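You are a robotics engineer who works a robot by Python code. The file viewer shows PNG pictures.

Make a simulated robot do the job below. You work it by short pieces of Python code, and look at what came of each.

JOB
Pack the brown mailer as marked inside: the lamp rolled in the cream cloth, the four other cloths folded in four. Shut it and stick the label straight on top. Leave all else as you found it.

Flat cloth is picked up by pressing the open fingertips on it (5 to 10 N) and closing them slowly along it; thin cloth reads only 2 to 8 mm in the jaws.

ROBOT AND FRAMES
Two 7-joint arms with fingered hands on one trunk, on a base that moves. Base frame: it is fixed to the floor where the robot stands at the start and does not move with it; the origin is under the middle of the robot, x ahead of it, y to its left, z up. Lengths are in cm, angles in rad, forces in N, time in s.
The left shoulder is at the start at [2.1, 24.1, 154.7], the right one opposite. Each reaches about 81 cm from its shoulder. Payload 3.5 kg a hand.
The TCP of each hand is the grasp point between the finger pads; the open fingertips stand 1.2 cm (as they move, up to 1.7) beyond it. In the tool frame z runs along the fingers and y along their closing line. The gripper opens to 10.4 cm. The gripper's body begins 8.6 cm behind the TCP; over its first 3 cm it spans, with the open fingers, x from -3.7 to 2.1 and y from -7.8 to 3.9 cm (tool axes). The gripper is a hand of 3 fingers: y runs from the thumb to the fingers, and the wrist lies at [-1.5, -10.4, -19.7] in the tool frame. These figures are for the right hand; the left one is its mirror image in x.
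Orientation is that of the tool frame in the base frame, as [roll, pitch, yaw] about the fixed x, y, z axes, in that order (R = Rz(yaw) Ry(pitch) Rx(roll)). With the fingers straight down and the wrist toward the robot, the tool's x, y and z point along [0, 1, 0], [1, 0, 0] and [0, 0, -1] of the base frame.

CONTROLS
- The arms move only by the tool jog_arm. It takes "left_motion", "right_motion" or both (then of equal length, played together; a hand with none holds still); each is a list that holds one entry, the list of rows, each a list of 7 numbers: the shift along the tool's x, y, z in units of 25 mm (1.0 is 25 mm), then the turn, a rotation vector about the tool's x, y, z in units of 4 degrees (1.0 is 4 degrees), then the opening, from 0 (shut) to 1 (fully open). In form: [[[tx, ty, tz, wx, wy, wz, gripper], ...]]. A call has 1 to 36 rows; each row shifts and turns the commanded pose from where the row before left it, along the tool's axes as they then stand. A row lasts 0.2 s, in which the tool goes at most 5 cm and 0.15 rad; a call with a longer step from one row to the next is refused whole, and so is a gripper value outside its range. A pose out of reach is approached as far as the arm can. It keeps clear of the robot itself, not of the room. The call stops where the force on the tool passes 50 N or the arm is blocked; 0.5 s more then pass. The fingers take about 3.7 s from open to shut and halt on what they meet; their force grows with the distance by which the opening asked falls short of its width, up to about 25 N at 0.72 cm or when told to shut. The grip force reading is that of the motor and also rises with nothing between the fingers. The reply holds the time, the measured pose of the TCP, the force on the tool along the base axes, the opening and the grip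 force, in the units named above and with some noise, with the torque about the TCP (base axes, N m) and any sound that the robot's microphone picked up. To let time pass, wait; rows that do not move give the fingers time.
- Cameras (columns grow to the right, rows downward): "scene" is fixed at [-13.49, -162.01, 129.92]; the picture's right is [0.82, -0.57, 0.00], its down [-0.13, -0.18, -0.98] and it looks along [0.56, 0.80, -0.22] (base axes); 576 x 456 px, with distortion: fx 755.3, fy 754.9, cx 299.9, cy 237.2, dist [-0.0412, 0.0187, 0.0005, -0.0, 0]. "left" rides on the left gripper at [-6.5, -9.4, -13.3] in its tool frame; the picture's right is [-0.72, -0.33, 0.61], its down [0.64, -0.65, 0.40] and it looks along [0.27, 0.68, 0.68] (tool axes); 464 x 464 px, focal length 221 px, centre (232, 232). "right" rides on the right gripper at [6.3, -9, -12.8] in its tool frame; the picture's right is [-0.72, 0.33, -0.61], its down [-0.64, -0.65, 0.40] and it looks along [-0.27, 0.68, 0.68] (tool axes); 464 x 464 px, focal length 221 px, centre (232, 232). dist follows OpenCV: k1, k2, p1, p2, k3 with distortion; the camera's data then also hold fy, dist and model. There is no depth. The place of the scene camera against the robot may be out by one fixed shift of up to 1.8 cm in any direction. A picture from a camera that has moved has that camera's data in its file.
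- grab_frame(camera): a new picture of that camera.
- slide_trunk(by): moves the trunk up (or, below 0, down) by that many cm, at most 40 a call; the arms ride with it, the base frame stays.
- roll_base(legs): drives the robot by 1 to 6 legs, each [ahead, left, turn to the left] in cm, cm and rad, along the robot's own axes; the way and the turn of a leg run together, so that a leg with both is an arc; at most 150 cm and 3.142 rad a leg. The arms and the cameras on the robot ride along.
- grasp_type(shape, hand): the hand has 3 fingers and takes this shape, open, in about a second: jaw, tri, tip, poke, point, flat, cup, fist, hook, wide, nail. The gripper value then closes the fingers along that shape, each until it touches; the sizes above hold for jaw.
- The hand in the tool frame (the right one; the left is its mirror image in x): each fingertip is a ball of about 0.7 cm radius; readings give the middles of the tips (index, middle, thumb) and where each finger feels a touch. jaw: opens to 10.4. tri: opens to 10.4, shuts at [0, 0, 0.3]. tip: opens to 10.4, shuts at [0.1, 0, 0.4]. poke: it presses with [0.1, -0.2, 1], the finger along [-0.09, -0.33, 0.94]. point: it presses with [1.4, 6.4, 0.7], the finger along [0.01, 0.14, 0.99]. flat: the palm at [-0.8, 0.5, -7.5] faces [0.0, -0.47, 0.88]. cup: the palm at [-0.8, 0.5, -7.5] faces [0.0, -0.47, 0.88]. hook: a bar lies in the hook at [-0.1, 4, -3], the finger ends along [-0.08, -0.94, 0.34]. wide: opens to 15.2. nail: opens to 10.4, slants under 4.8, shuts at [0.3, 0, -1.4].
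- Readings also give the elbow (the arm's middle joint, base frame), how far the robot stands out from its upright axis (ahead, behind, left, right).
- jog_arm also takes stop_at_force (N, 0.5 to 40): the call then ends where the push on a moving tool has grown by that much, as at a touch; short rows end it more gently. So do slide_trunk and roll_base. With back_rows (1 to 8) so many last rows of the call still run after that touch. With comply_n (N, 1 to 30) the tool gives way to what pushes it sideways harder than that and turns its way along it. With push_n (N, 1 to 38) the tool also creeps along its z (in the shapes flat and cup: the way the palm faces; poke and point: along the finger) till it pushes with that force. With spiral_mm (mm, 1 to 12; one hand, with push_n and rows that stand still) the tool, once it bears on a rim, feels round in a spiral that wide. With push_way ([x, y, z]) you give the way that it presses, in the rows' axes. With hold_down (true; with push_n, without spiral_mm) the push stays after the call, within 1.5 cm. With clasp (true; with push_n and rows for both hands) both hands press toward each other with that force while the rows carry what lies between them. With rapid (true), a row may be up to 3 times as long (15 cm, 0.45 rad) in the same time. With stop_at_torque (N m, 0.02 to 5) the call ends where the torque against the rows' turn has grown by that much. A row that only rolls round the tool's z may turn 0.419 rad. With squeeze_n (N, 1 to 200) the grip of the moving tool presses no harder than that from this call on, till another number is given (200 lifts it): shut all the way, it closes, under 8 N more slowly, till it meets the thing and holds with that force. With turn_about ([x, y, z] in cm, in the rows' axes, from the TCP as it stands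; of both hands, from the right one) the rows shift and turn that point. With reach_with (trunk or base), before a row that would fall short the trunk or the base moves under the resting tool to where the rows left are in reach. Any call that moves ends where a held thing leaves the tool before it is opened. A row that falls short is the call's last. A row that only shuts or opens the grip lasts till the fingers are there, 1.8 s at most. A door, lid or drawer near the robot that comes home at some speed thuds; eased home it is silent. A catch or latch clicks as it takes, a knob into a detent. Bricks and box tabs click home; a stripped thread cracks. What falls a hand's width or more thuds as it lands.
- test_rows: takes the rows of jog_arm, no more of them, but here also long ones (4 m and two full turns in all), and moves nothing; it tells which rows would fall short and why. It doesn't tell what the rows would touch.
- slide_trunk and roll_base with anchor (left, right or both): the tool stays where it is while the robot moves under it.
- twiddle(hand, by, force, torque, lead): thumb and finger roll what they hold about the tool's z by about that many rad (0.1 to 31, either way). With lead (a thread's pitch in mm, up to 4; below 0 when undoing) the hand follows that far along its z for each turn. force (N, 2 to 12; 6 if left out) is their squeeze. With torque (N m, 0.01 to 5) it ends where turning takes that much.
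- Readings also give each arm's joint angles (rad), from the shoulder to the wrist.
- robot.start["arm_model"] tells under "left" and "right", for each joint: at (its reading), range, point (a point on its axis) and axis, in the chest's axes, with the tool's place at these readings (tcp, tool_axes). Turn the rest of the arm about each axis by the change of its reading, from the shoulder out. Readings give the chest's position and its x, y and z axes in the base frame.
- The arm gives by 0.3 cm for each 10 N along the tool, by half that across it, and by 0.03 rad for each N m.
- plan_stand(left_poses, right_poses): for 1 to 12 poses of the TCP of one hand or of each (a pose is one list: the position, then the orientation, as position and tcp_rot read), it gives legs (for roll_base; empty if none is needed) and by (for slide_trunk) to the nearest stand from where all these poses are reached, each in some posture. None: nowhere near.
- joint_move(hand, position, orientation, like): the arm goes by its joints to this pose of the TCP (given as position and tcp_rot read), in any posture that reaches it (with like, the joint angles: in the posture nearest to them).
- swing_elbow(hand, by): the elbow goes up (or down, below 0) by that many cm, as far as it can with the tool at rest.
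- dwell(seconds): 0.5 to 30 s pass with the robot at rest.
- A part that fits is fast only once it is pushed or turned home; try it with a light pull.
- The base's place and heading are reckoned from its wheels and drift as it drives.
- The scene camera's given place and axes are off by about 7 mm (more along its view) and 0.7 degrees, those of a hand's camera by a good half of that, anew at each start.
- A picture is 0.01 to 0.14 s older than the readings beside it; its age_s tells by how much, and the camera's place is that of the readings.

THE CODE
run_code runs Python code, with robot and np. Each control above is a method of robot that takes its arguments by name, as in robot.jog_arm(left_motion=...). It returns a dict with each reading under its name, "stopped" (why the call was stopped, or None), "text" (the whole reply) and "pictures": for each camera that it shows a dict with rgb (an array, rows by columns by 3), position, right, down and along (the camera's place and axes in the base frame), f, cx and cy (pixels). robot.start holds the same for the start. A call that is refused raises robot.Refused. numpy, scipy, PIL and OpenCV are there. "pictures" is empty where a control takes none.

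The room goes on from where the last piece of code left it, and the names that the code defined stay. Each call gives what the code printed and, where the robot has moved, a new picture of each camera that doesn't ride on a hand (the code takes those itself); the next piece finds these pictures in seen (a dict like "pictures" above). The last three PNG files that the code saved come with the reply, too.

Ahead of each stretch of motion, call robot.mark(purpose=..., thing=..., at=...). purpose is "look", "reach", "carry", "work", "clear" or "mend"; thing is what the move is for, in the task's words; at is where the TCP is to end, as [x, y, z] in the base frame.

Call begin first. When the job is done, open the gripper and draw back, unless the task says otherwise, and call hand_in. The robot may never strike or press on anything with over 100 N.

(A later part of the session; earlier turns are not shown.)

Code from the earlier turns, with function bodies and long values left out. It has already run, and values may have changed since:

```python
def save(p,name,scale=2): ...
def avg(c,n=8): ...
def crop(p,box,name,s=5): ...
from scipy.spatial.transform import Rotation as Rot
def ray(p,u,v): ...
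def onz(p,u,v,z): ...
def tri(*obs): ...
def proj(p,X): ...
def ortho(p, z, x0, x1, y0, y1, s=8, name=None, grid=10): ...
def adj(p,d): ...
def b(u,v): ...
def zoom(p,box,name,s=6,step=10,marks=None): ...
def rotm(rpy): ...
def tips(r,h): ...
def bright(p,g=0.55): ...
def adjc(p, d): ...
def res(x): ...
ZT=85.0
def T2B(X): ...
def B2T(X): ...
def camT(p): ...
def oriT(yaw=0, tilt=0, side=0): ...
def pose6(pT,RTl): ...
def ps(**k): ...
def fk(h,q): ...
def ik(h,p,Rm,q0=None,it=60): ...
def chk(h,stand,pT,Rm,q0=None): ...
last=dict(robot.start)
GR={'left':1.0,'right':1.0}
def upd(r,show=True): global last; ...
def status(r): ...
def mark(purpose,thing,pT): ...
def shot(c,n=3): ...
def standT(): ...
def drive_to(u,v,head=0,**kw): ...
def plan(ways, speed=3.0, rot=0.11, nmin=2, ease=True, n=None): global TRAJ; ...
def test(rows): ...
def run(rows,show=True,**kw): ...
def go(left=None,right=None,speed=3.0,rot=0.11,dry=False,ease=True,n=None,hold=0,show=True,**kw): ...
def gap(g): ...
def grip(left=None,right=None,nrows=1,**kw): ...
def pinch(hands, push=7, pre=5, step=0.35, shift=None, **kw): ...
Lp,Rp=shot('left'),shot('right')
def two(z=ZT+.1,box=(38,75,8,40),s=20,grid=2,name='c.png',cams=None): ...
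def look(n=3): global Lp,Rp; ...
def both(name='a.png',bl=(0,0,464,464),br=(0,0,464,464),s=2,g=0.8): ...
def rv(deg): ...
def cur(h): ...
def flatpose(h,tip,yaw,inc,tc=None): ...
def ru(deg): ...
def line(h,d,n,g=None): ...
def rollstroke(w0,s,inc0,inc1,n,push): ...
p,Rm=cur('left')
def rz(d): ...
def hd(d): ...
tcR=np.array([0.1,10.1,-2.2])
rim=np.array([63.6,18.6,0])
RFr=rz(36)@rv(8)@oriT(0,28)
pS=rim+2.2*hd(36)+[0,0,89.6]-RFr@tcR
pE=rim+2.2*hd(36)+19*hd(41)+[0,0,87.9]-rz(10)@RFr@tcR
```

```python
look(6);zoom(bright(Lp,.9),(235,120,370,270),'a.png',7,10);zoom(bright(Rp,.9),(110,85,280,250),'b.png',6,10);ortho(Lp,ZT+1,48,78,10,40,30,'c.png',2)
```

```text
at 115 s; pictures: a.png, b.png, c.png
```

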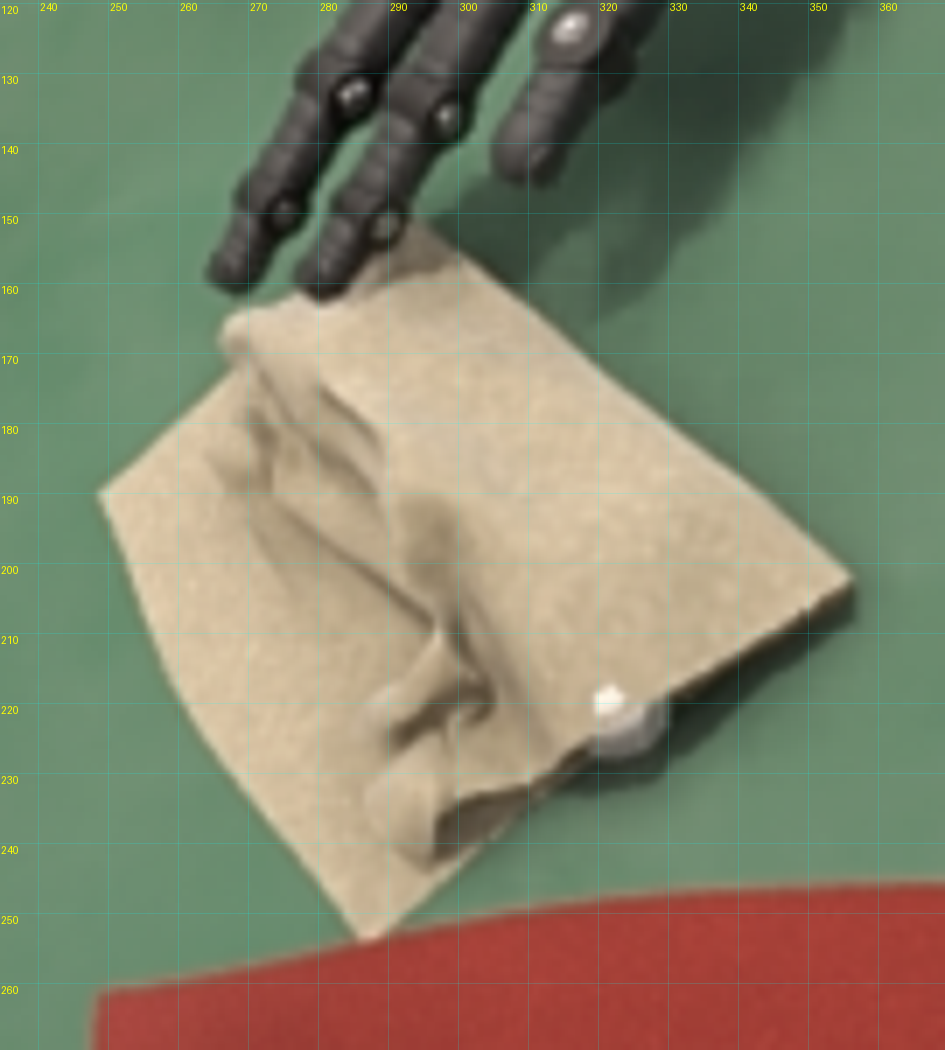

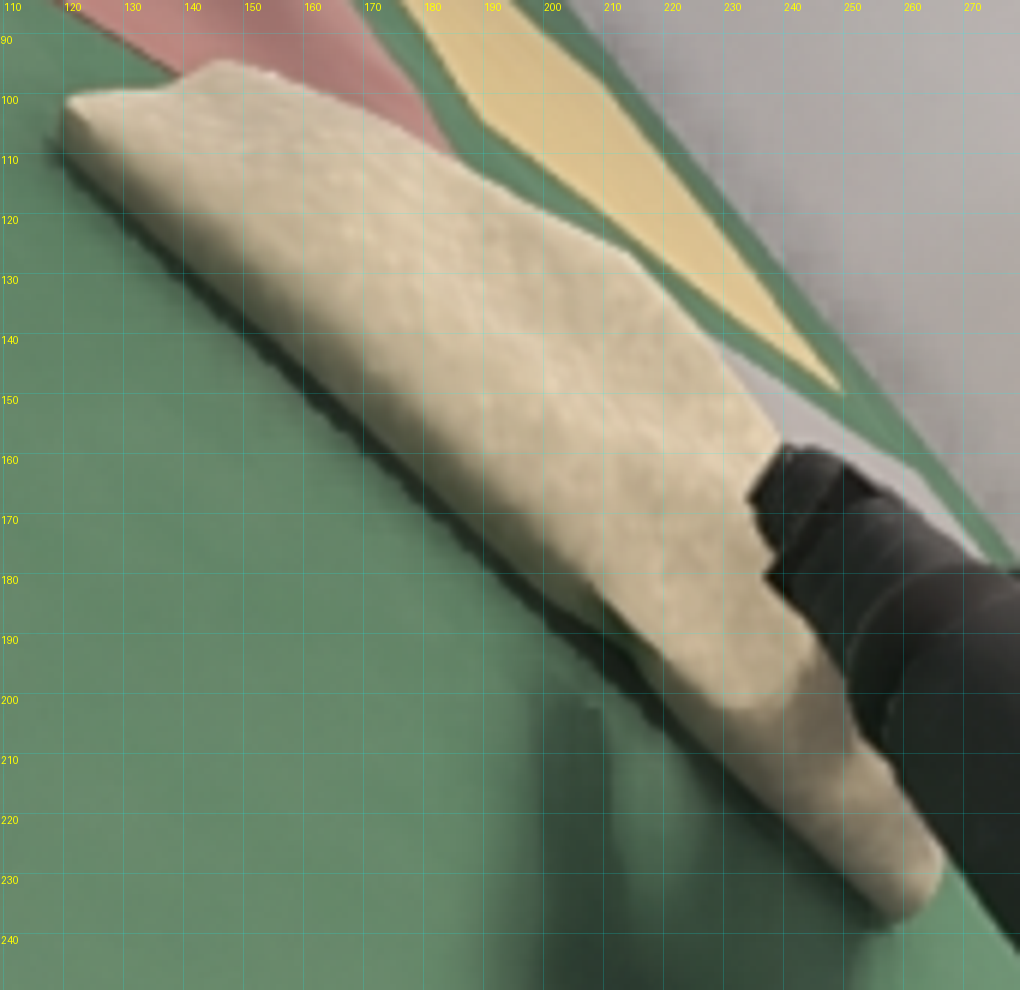

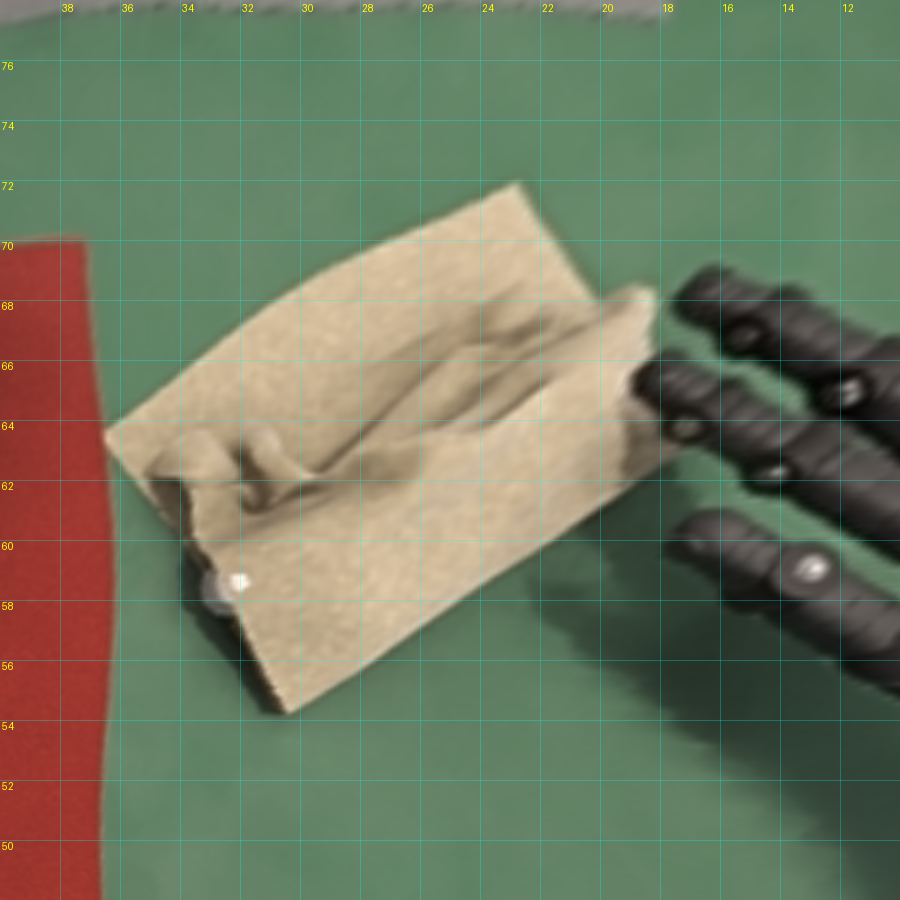

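```python
dome=onz(Lp,324,222.5,86.1);print(dome)
ax=hd(-67);tcL=np.array([-0.11,10.09,-2.2]);RP=rz(-50)@rv(22)@oriT(0,28)
a0=dome-2.4*ax-RP@tcL;a1=dome+1.0*ax-RP@tcL
p,Rm=cur('right')
wl=[(a0-1.5*ax+[0,0,7],RP,None),(a0-0.5*ax+[0,0,1.8],None,None),(a0,None,None)]
wr=[(p+[0,0,3.5],None,None),([61,12,95],oriT(50,5),None),([62,11,97],oriT(60),None)]
r=go(wl+[(a1,None,None)],wr+[(None,None,None)],dry=True)
if 'every row' in r['text']:
    mark('mend','lamp',a1);go(wl,wr,speed=2.2,show=False)
    look();print(B2T(tips(last,'left')));both('a.png',(100,60,464,400),(0,60,340,400),2.2)
```

```text
[58.253 32.606 86.1  ]
TEST 13 rows: every row is in reach
left fingertips at the last pose, as now bent (base frame): [[63.8, 15.0, 86.1], [66.3, 15.0, 85.8], [59.4, 17.5, 88.0]]
right fingertips at the last pose, as now bent (base frame): [[68.6, 1.6, 99.3], [71.1, 0.9, 99.1], [64.0, 1.0, 101.8]]
[[56.092 34.494 86.167]
 [58.451 35.115 85.814]
 [51.183 35.791 88.016]]
at 119 s; pictures: scene, a.png
```

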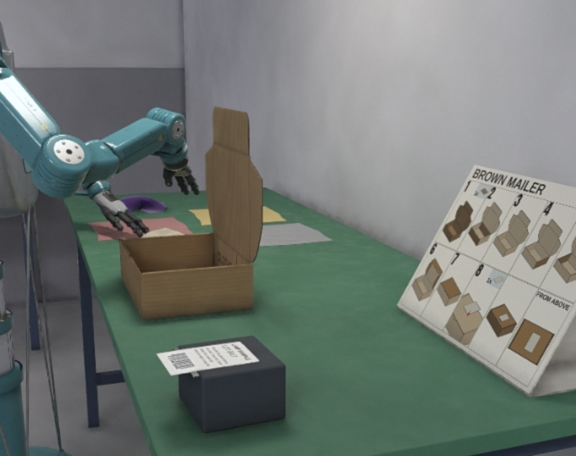

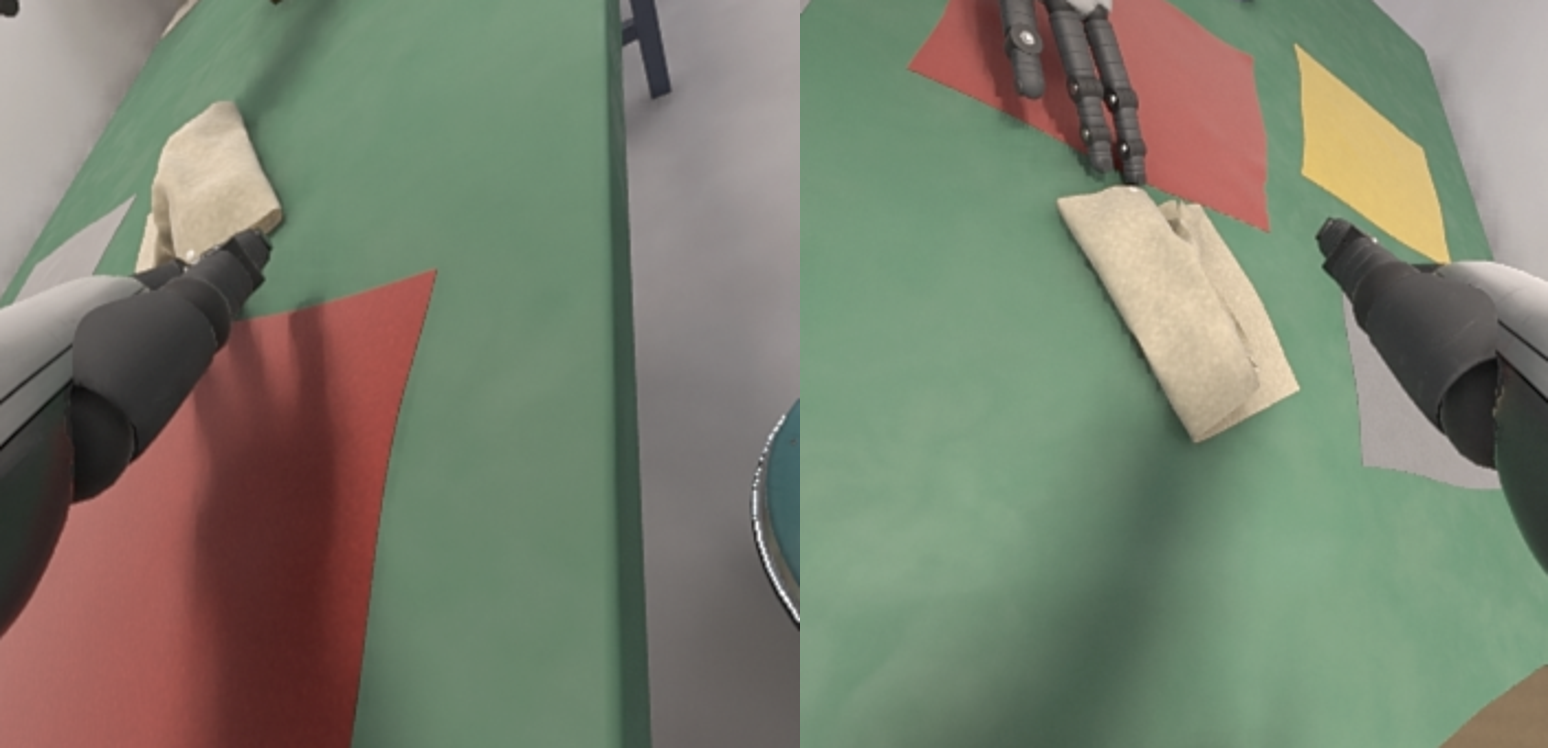

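```python
RPin=rz(62)@rv(52)@oriT(0,28);tm=np.array(last['right_fingertips'][1])
pp=np.array([70.6,23.2,85.75])-RPin@tm
wr=[(pp+[0,-0.5,4],RPin,None),(pp,None,None)]
r=go(right=wr,dry=True)
if 'every row' in r['text']:
    mark('mend','cream cloth',pp);go(right=wr,speed=1.8,hold=1)
    print(B2T(tips(last,'right')))
    look();both('a.png',(100,60,464,400),(0,60,340,400),2.2)
```

```text
TEST 8 rows: every row is in reach
right fingertips at the last pose, as now bent (base frame): [[71.9, 4.3, 86.4], [74.3, 3.6, 85.6], [68.2, 4.6, 90.1]]
t 121.1 stopped: None
  left [51.04 42.41 82.79] z [ 0.06 -0.07 -1.  ] y [ 0.64 -0.76  0.1 ] F [-0.2 -0.1  0.6] gap 0.0 gf 0.0 elb [ 22.  68. 109.]
  right [64.68 14.41 88.24] z [-0.19 -0.36 -0.91] y [ 0.42  0.81 -0.41] F [0.8 0.7 1.8] gap 0.0 gf 0.0 elb [ 43.  -4. 112.]
  > right joints allow a turn about the tool's z of: [1.92, -0.524]
[[68.106 23.312 86.394]
 [70.559 23.252 85.738]
 [64.539 22.591 90.177]]
at 121 s; pictures: scene, a.png
```

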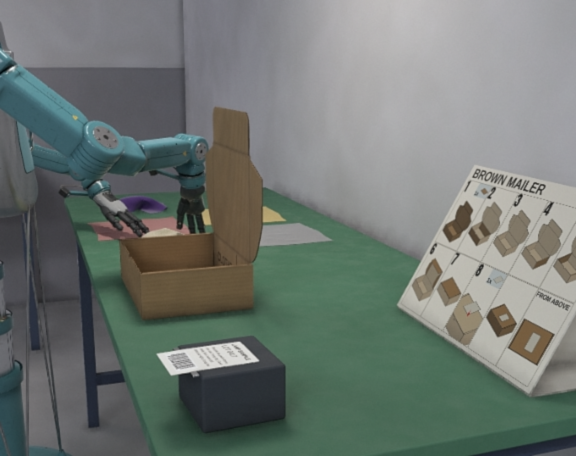

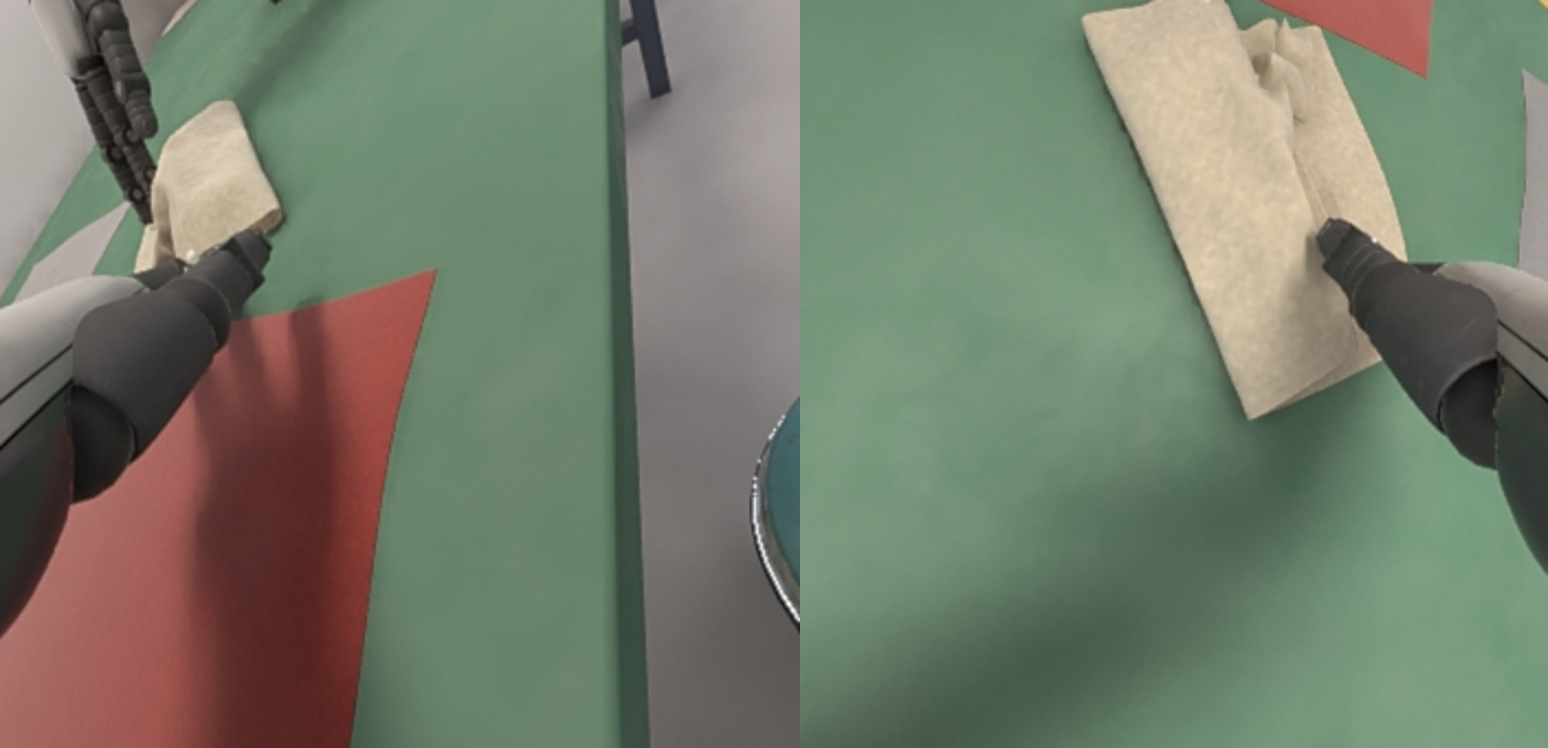

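```python
pl,_=cur('left');pr,_=cur('right')
mark('mend','lamp',pl+3.5*ax)
go([(pl+0.7*ax+[0,0,0.15],None,None),(pl+3.5*ax+[0,0,0.15],None,None)],[(pr-[0,0,0.2],None,None),(None,None,None)],speed=0.5)
look();both('b.png',(100,60,464,400),(0,0,340,340),2.2)
mark('clear','lamp',[59,44,97])
go([(pl-0.3*ax+[0,0,0.5],None,None),(pl-1*ax+[0,0,4],None,None),([59,44,97],oriT(-45),None)],[(None,None,None),(pr+[0,0,2.5],None,None),([64,16,96],oriT(68),None)],speed=2)
look();both('a.png',(100,60,464,400),(0,60,340,400),2.2);two(box=(48,78,10,42))
```

```text
t 123.5 stopped: None
  left [52.45 39.23 82.96] z [ 0.06 -0.07 -1.  ] y [ 0.64 -0.76  0.1 ] F [-0.7  0.1  0.4] gap 0.0 gf 0.0 elb [ 23.  65. 108.]
  right [64.74 14.5  87.96] z [-0.19 -0.35 -0.92] y [ 0.43  0.81 -0.4 ] F [0.9 1.1 4. ] gap 0.0 gf 0.1 elb [ 43.  -4. 112.]
  > left joints allow a turn about the tool's z of: [4.014, -1.047]
  > right joints allow a turn about the tool's z of: [1.92, -0.524]
t 126.7 stopped: None
  left [58.97 44.1  96.99] z [ 0.   -0.01 -1.  ] y [ 0.71 -0.7   0.01] F [-0.2 -0.4  0.3] gap 0.0 gf 0.0 elb [ 30.  69. 112.]
  right [64.04 15.96 96.01] z [ 0.   -0.01 -1.  ] y [ 0.38  0.92 -0.01] F [ 0.7 -0.1 -0.1] gap 0.0 gf 0.0 elb [ 39. -10. 111.]
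  > left joints allow a turn about the tool's z of: [3.142, -1.92]
  > right joints allow a turn about the tool's z of: [2.269, -1.571]
at 127 s; pictures: scene, b.png, a.png, c.png
```

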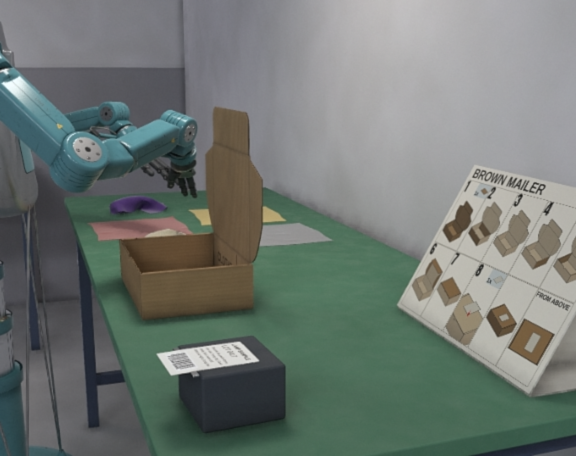

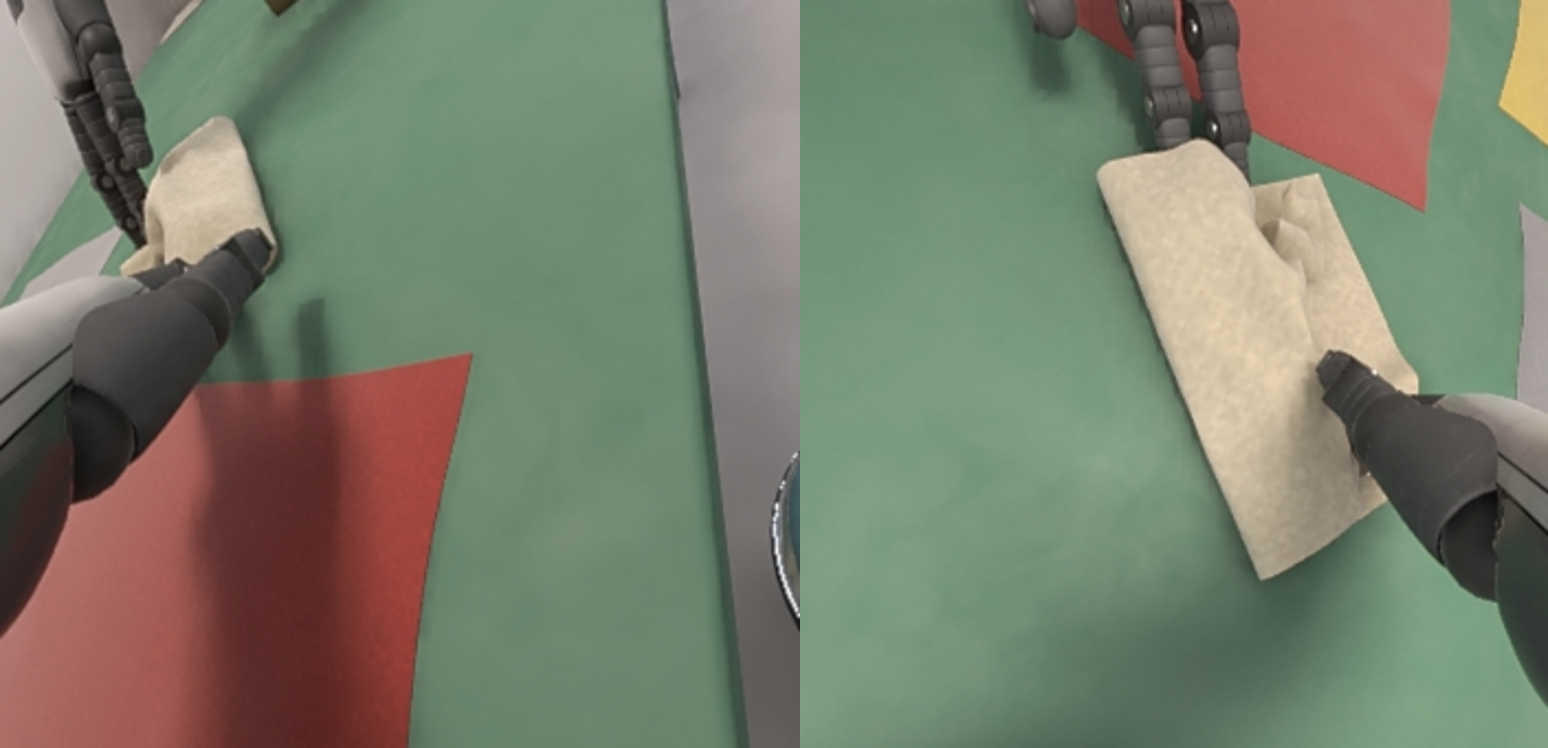

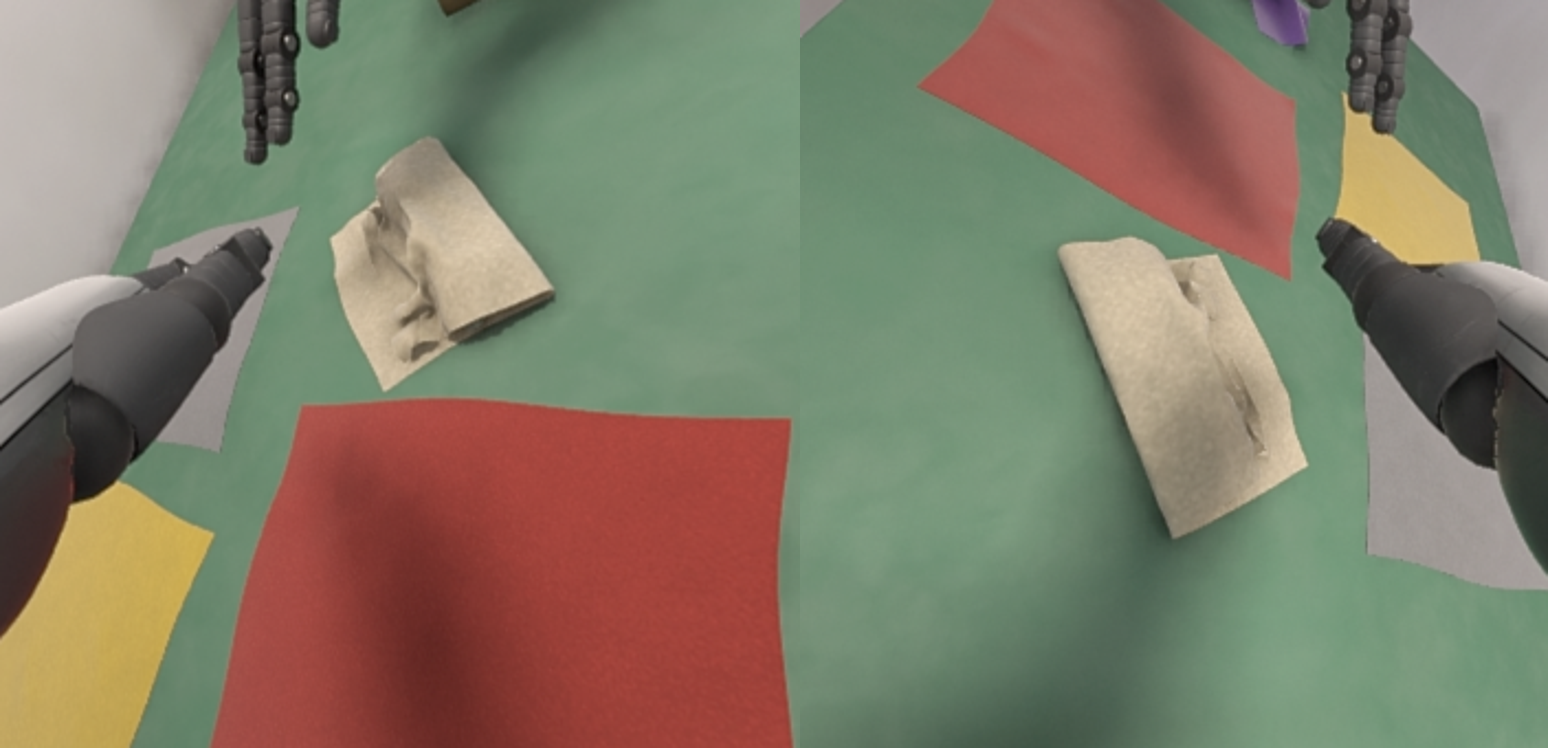

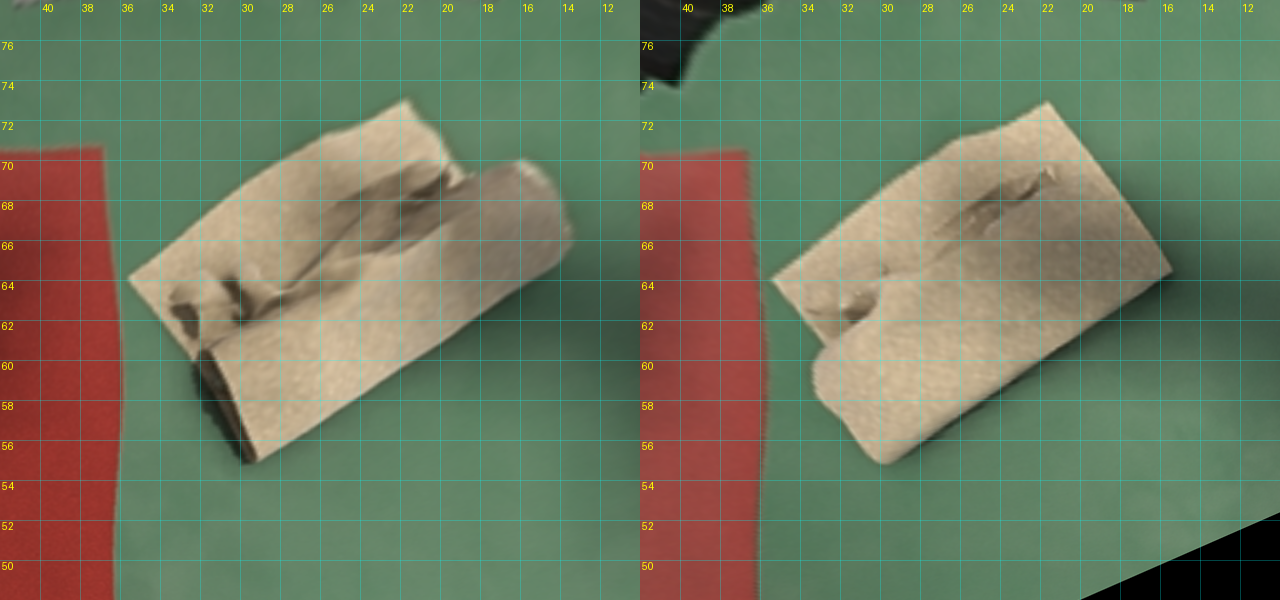

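```python
for stand in([17.8,24,132.4],[22.8,22,132.4],[23.3,22,128.4]):
    print(stand);stand=np.array(stand)
    chk('right',stand,[70.8,23.4,85.8],oriT(100));chk('left',stand,[64.9,32.7,85.8],oriT(-45))
    chk('right',stand,[56,14,88],oriT(100));chk('left',stand,[50,23.5,88],oriT(-45))
ps(right_poses=[pose6([70.8,23.4,85.8],oriT(100)),pose6([56,14,88],oriT(100))],left_poses=[pose6([64.9,32.7,85.8],oriT(-45)),pose6([50,23.5,88],oriT(-45))])
```

```text
[17.8, 24, 132.4]
right [70.8, 23.4, 85.8] err 4.1 0.02 margin 0.34 [ 0.97 -0.06 -0.98  0.43  1.45 -1.16 -1.56] elbow [ 45.   4. 117.]
left [64.9, 32.7, 85.8] err 0.0 0.00 margin 0.87 [ 0.66  0.47 -1.08  1.42  0.78 -0.8   0.02] elbow [ 38.  59. 111.]
right [56, 14, 88] err 0.0 0.00 margin 0.87 [ 0.69  0.55 -1.07  1.48  1.44 -1.14 -1.13] elbow [ 38. -14. 112.]
left [50, 23.5, 88] err 0.0 0.00 margin 0.59 [ 0.41  0.4  -1.16  1.92  0.26 -1.12  0.47] elbow [ 32.  58. 106.]
[22.8, 22, 132.4]
right [70.8, 23.4, 85.8] err 0.0 0.00 margin 0.25 [ 0.99 -0.15 -0.99  0.29  1.48 -1.13 -1.61] elbow [ 50.   5. 118.]
left [64.9, 32.7, 85.8] err 0.0 0.00 margin 0.85 [ 0.55  0.6  -1.07  1.66  0.69 -0.82  0.13] elbow [ 40.  61. 111.]
right [56, 14, 88] err 0.0 0.00 margin 0.82 [ 0.61  0.6  -1.09  1.69  1.32 -1.09 -0.97] elbow [ 41. -17. 111.]
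left [50, 23.5, 88] err 0.0 0.00 margin 0.42 [ 0.27  0.49 -1.15  2.09  0.16 -1.15  0.49] elbow [ 33.  58. 106.]
[23.3, 22, 128.4]
right [70.8, 23.4, 85.8] err 0.0 0.00 margin 0.44 [ 0.96  0.04 -1.09  0.75  1.48 -1.16 -1.31] elbow [ 51.  -1. 112.]
left [64.9, 32.7, 85.8] err 0.0 0.00 margin 0.72 [ 0.57  0.65 -1.03  1.8   0.7  -0.93  0.18] elbow [ 40.  62. 108.]
right [56, 14, 88] err 0.0 0.00 margin 0.70 [ 0.67  0.65 -1.1   1.82  1.35 -1.13 -0.86] elbow [ 42. -18. 109.]
left [50, 23.5, 88] err 0.0 0.00 margin 0.30 [ 0.33  0.5  -1.16  2.22  0.2  -1.28  0.54] elbow [ 35.  58. 103.]
legs: [[0.0, -7.5, 0.0], [0.0, 0.0, 0.262]]
by: -20.0
at 127 s; pictures: scene
```

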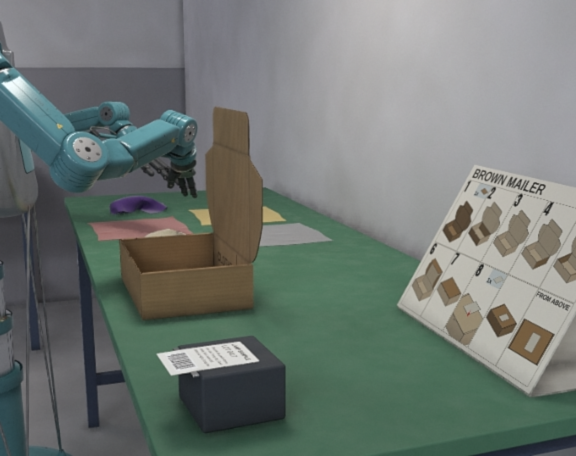

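```python
mark('reach','lamp rolled in the cream cloth',[61.6,25.7,86.5])
upd(robot.grasp_type(shape='jaw',hand='right'),False);GR['right']=1.0
upd(robot.grasp_type(shape='tip',hand='left'),False);GR['left']=1.0
print(last['left_fingertips'],last['right_fingertips'])
wr=[([61.8,24.5,93],oriT(33),gap(5.5)),([61.6,25.7,90],oriT(27.5),gap(4.3)),([61.6,25.7,86.5],None,None)]
wl=[([60,44,97],oriT(-55),gap(6)),([60.5,44,97],oriT(-60),gap(4)),([60.5,44,97],None,gap(2.8))]
r=go(wl,wr,dry=True,speed=2)
if 'every row' in r['text']:
    go(wl,wr,speed=2,hold=1)
    print(last['left_fingertips'])
    look();both('a.png',(100,60,464,400),(60,130,340,400),2.2)
```

```text
[[-0.11, 5.91, 0.17], [0.9, -0.36, -4.51], [-0.98, -5.1, 0.33]] [[0.56, 5.72, 0.35], [-1.13, 5.82, 0.31], [0.0, -5.84, 0.2]]
TEST 15 rows: every row is in reach
left fingertips at the last pose, as now bent (base frame): [[71.4, 20.6, 96.8], [70.8, 26.9, 101.5], [67.7, 31.1, 96.6]]
right fingertips at the last pose, as now bent (base frame): [[71.6, 10.3, 86.2], [72.1, 8.7, 86.1], [60.3, 7.2, 86.3]]
t 132.2 stopped: None
  left [60.48 44.01 96.97] z [-0.  0. -1.] y [ 0.5  -0.87 -0.  ] F [-0.1 -0.2  0.1] gap 2.61 gf 0.1 elb [ 33.  68. 113.]
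  right [61.49 25.72 86.5 ] z [ 0. -0. -1.] y [ 0.88  0.47 -0.  ] F [ 0.2 -0.4  0.8] gap 4.39 gf 0.0 elb [ 33.  -1. 105.]
  > left joints allow a turn about the tool's z of: [2.793, -2.269]
  > right joints allow a turn about the tool's z of: [0.524, -1.571]
[[0.01, 1.99, 0.4], [0.91, -0.42, -4.7], [0.05, -2.12, 0.26]]
at 132 s; pictures: scene, a.png
```

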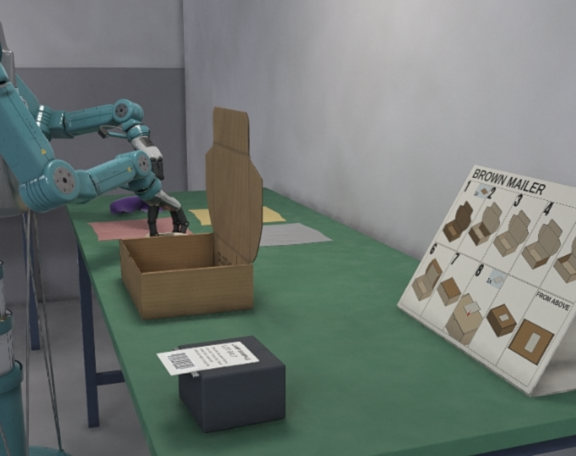

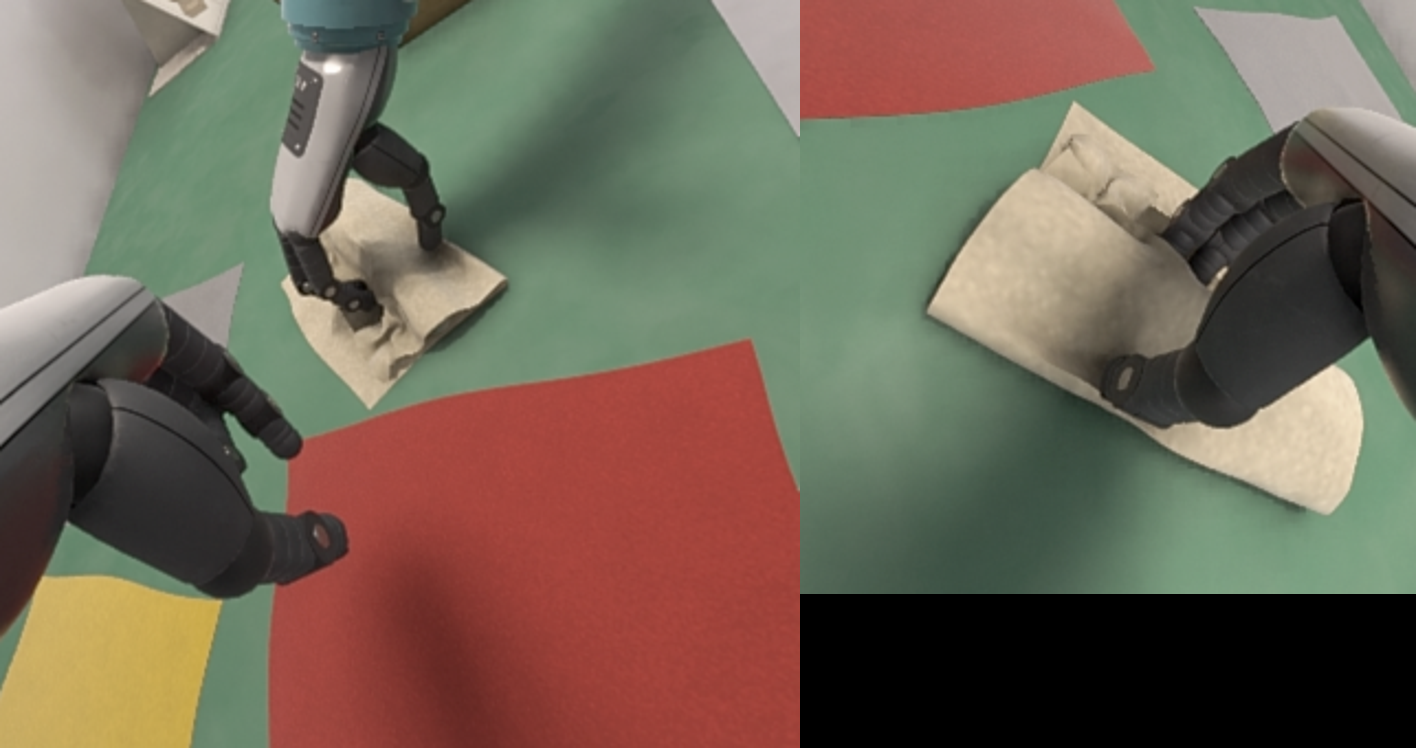

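```python
mark('carry','lamp rolled in the cream cloth',[55.5,24.5,86.6])
r=grip(right=0,nrows=2,squeeze_n=9)
look();both('b.png',(100,60,464,400),(60,130,340,400),2.2)
if last['right_finger_gap']>1.5:
    go(right=[([60.8,25.4,87.3],oriT(25),None),([56.2,24.6,87.3],oriT(3),None),([55.3,24.5,86.6],oriT(0),None)],speed=1.2,rot=0.06,hold=1)
    look();both('a.png',(100,60,464,400),(60,130,340,400),2.2);two(box=(44,74,10,42))
```

```text
t 134.8 stopped: None
  left [60.48 44.01 96.97] z [-0.  0. -1.] y [ 0.5  -0.87 -0.  ] F [ 0.1 -0.2  0.1] gap 2.86 gf 0.0 elb [ 33.  68. 113.]
  right [61.49 25.69 86.48] z [-0. -0. -1.] y [ 0.88  0.47 -0.  ] F [ 0.6 -0.3 -0.3] gap 1.09 gf 9.3 elb [ 33.  -1. 105.]
  > left_mean force: [-0.12, -0.15, -0.04]
  > right_mean force: [0.31, -0.32, 0.6]
  > right_touch: [[0.64, 0.34, 0.49], -, [-0.01, -1.6, 0.45]]
  > right joints allow a turn about the tool's z of: [0.524, -1.571]
at 135 s; pictures: scene, b.png
```

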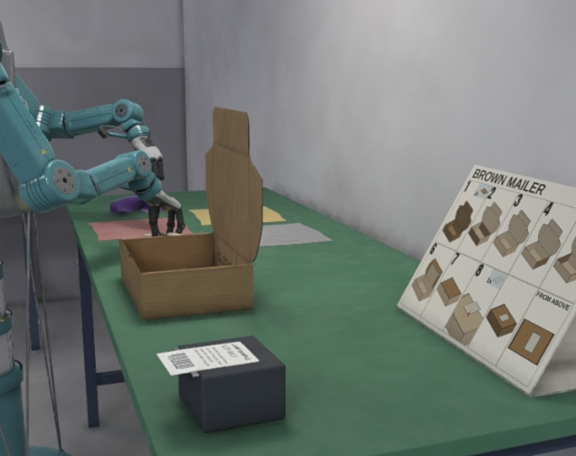

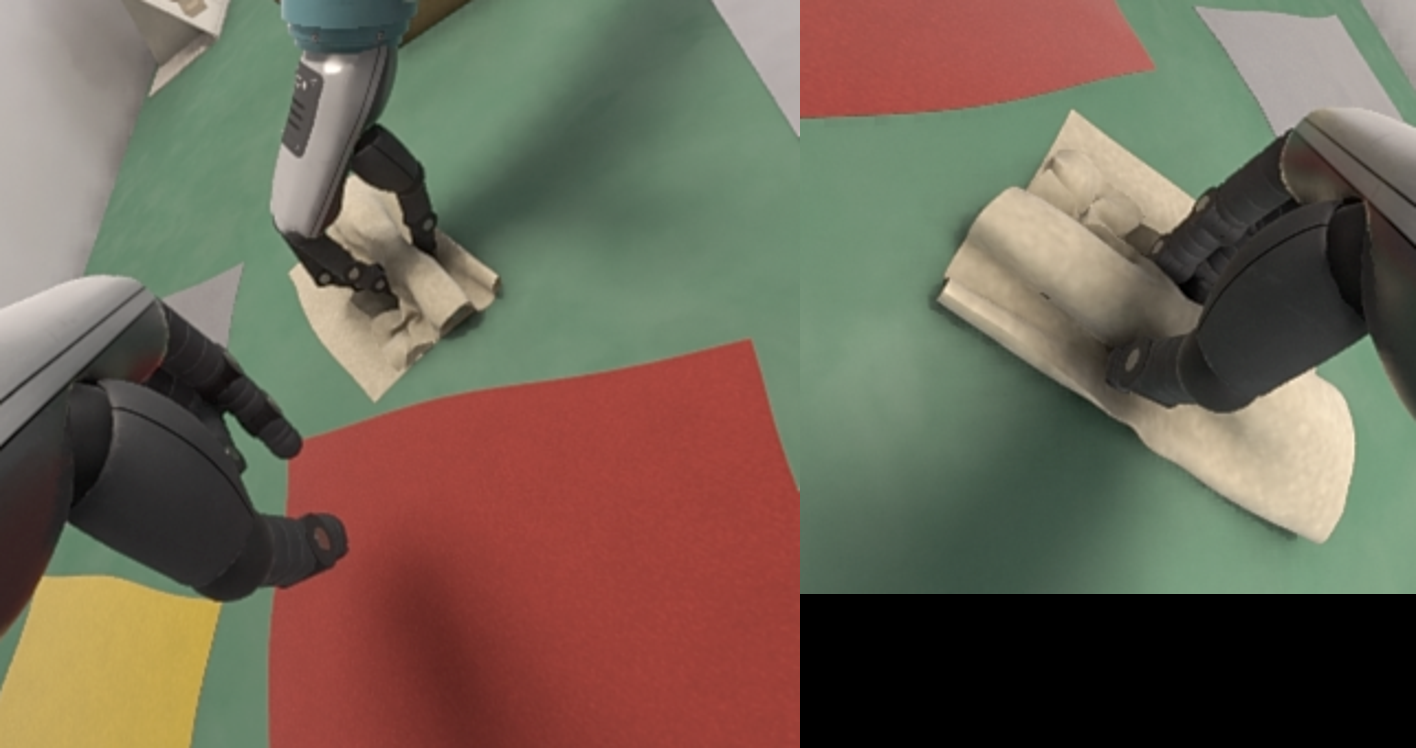

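```python
print(last['right_fingertips'])
go(right=[([60.8,25.4,87.3],oriT(25),None),([56.4,24.6,87.3],oriT(3),None),([55.6,24.5,86.6],oriT(0),None)],speed=1.2,rot=0.06,hold=1)
look();both('a.png',(100,60,464,400),(60,130,340,400),2.2);two(box=(44,74,10,42))
```

```text
[[0.7, 0.91, 0.54], [-1.09, 1.16, 0.42], [0.01, -2.39, 0.4]]
t 137.3 stopped: None
  left [60.49 44.02 96.97] z [-0.  0. -1.] y [ 0.5  -0.87 -0.  ] F [-0.1 -0.1  0. ] gap 2.86 gf 0.1 elb [ 33.  68. 113.]
  right [55.58 24.57 86.67] z [-0.01  0.   -1.  ] y [ 1.    0.   -0.01] F [0.7 0.1 0.1] gap 1.09 gf 8.4 elb [ 27.   2. 103.]
  > right_touch: [[0.6, 0.26, 0.52], -, [0.04, -1.57, 0.43]]
  > right joints allow a turn about the tool's z of: [0.0, -2.967]
at 137 s; pictures: scene, a.png, c.png
```

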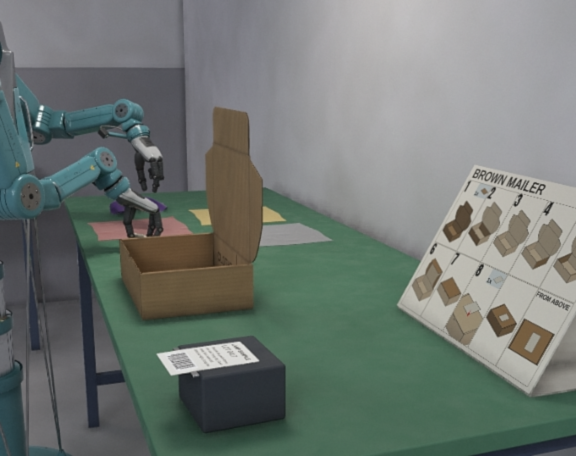

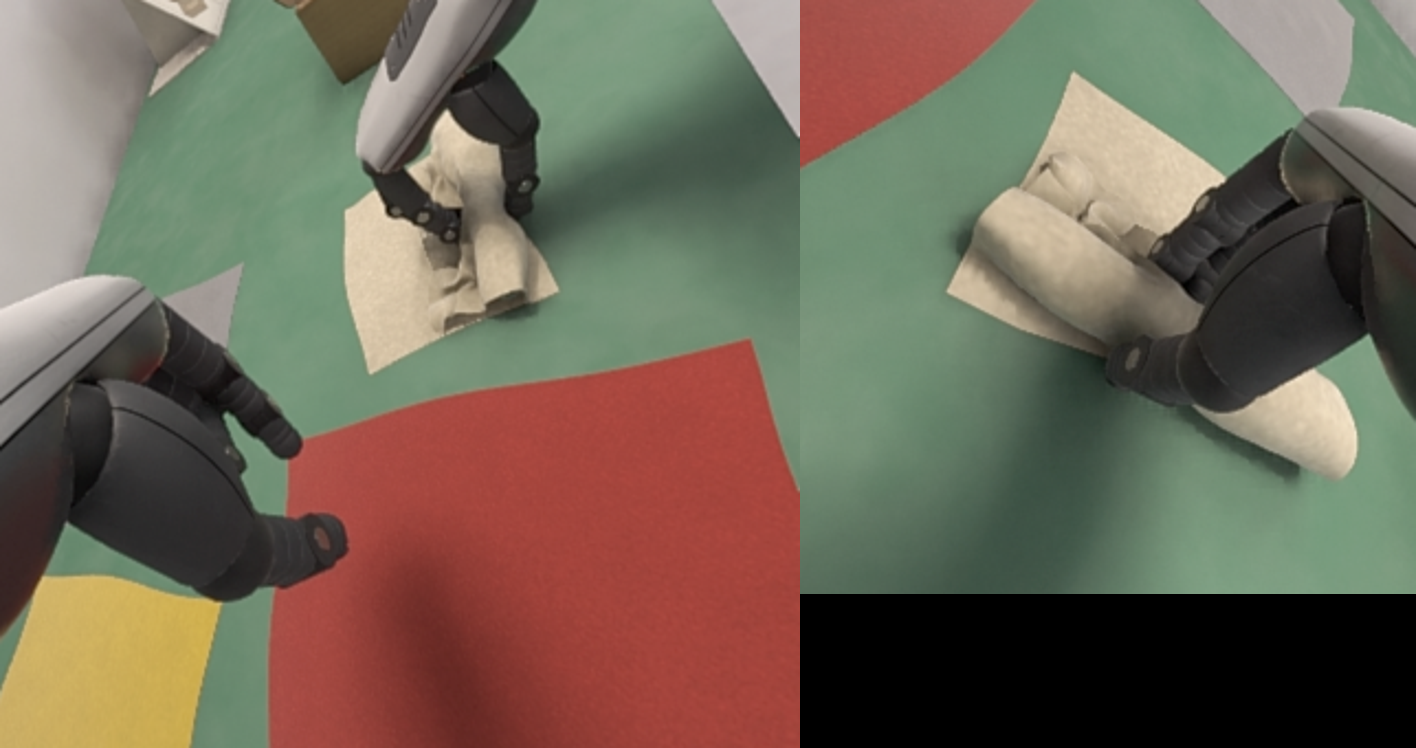

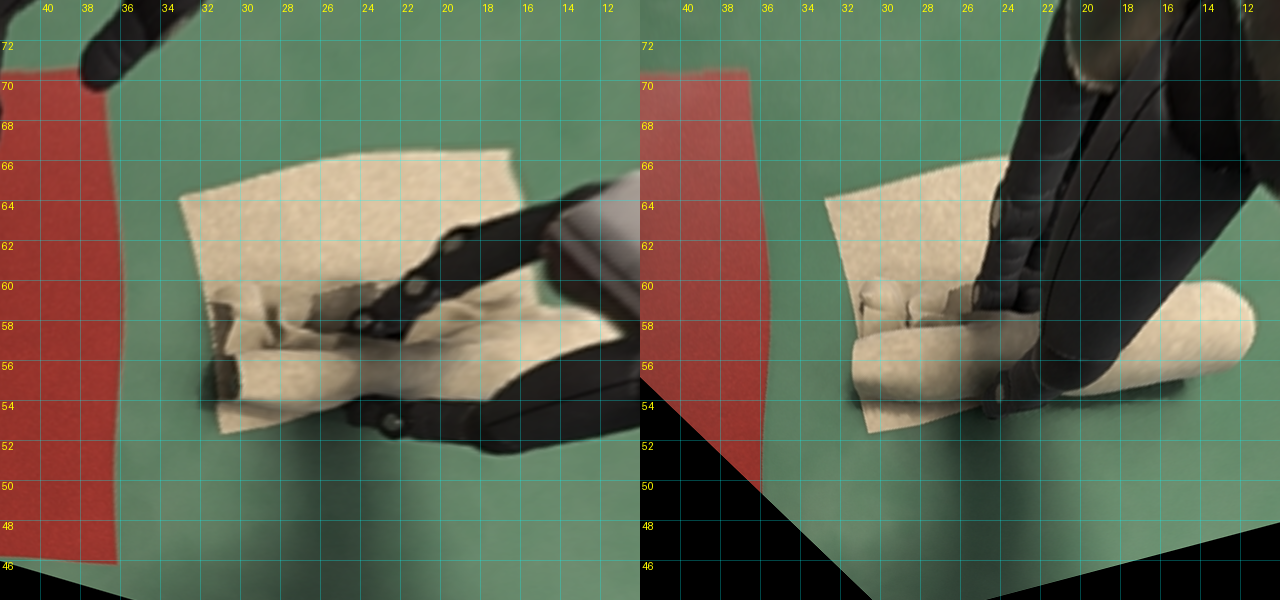

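```python
mark('clear','lamp rolled in the cream cloth',[58,21,93])
go(right=[([55.4,24.5,86.5],None,gap(1.0))],n=1,show=False,squeeze_n=200)
grip(right=gap(3.6),show=False)
go(right=[([55.4,24.5,90.5],None,None),([59,21,93],oriT(25),None)],speed=2,show=False)
mark('reach','cream cloth',[64.7,18.65,86.5])
upd(robot.grasp_type(shape='tip',hand='right'),False);GR['right']=1.0
look();two(box=(44,74,10,42),name='b.png')
```

```text
at 144 s; pictures: scene, b.png
```

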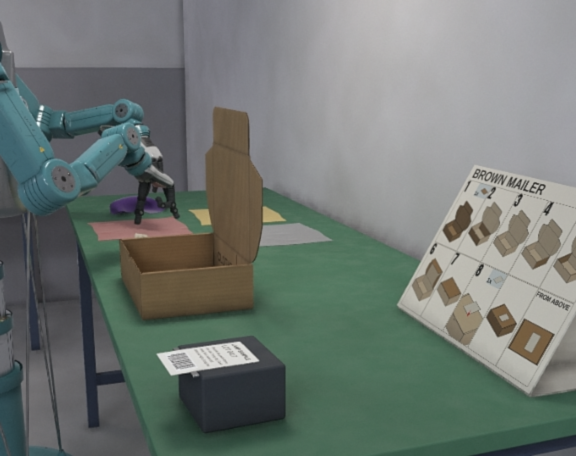

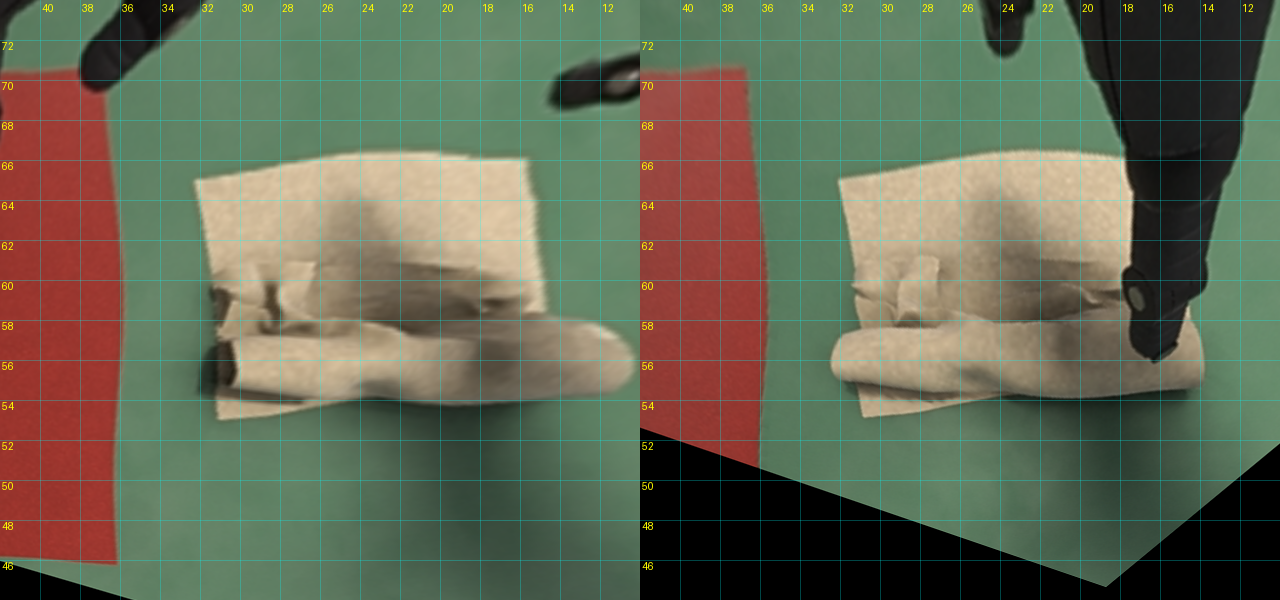

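```python
wl=[([63,34,93],oriT(-53),gap(2.7)),([63.75,29.5,89],oriT(-52),None),([63.75,29.5,86.4],None,None)]
wr=[([63,18.6,92],oriT(52),gap(4)),([64.35,17.95,89],oriT(60),gap(2.7)),([64.35,17.95,86.4],None,None)]
r=go(wl,wr,dry=True,speed=2)
if 'every row' in r['text']:
    go(wl,wr,speed=2,hold=1);print(B2T(tips(last,'left')),B2T(tips(last,'right')))
    look();both('a.png',(120,130,400,464),(60,130,340,464),2.4);two(box=(44,74,10,42))
```

```text
TEST 17 rows: every row is in reach
left fingertips at the last pose, as now bent (base frame): [[70.2, 9.6, 86.0], [70.0, 12.2, 91.1], [68.5, 13.5, 86.1]]
right fingertips at the last pose, as now bent (base frame): [[70.6, 4.0, 85.9], [67.1, -0.7, 91.0], [62.5, -4.0, 86.2]]
t 150.1 stopped: None
  left [63.78 29.51 86.43] z [-0.  0. -1.] y [ 0.62 -0.78 -0.  ] F [ 0.4 -0.6  0.4] gap 2.89 gf 0.0 elb [ 36.  56. 108.]
  right [64.33 17.92 86.34] z [ 0. -0. -1.] y [ 0.5   0.86 -0.  ] F [0.5 0.2 0.2] gap 2.81 gf 0.1 elb [ 38.  -8. 109.]
  > left joints allow a turn about the tool's z of: [1.222, -1.222]
  > right joints allow a turn about the tool's z of: [1.571, -1.047]
[[65.127 27.815 86.062]
 [64.247 30.397 91.13 ]
 [62.451 31.218 86.188]] [[65.371 19.769 85.917]
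 [64.895 17.082 91.043]
 [63.251 15.947 85.984]]
at 150 s; pictures: scene, a.png, c.png
```

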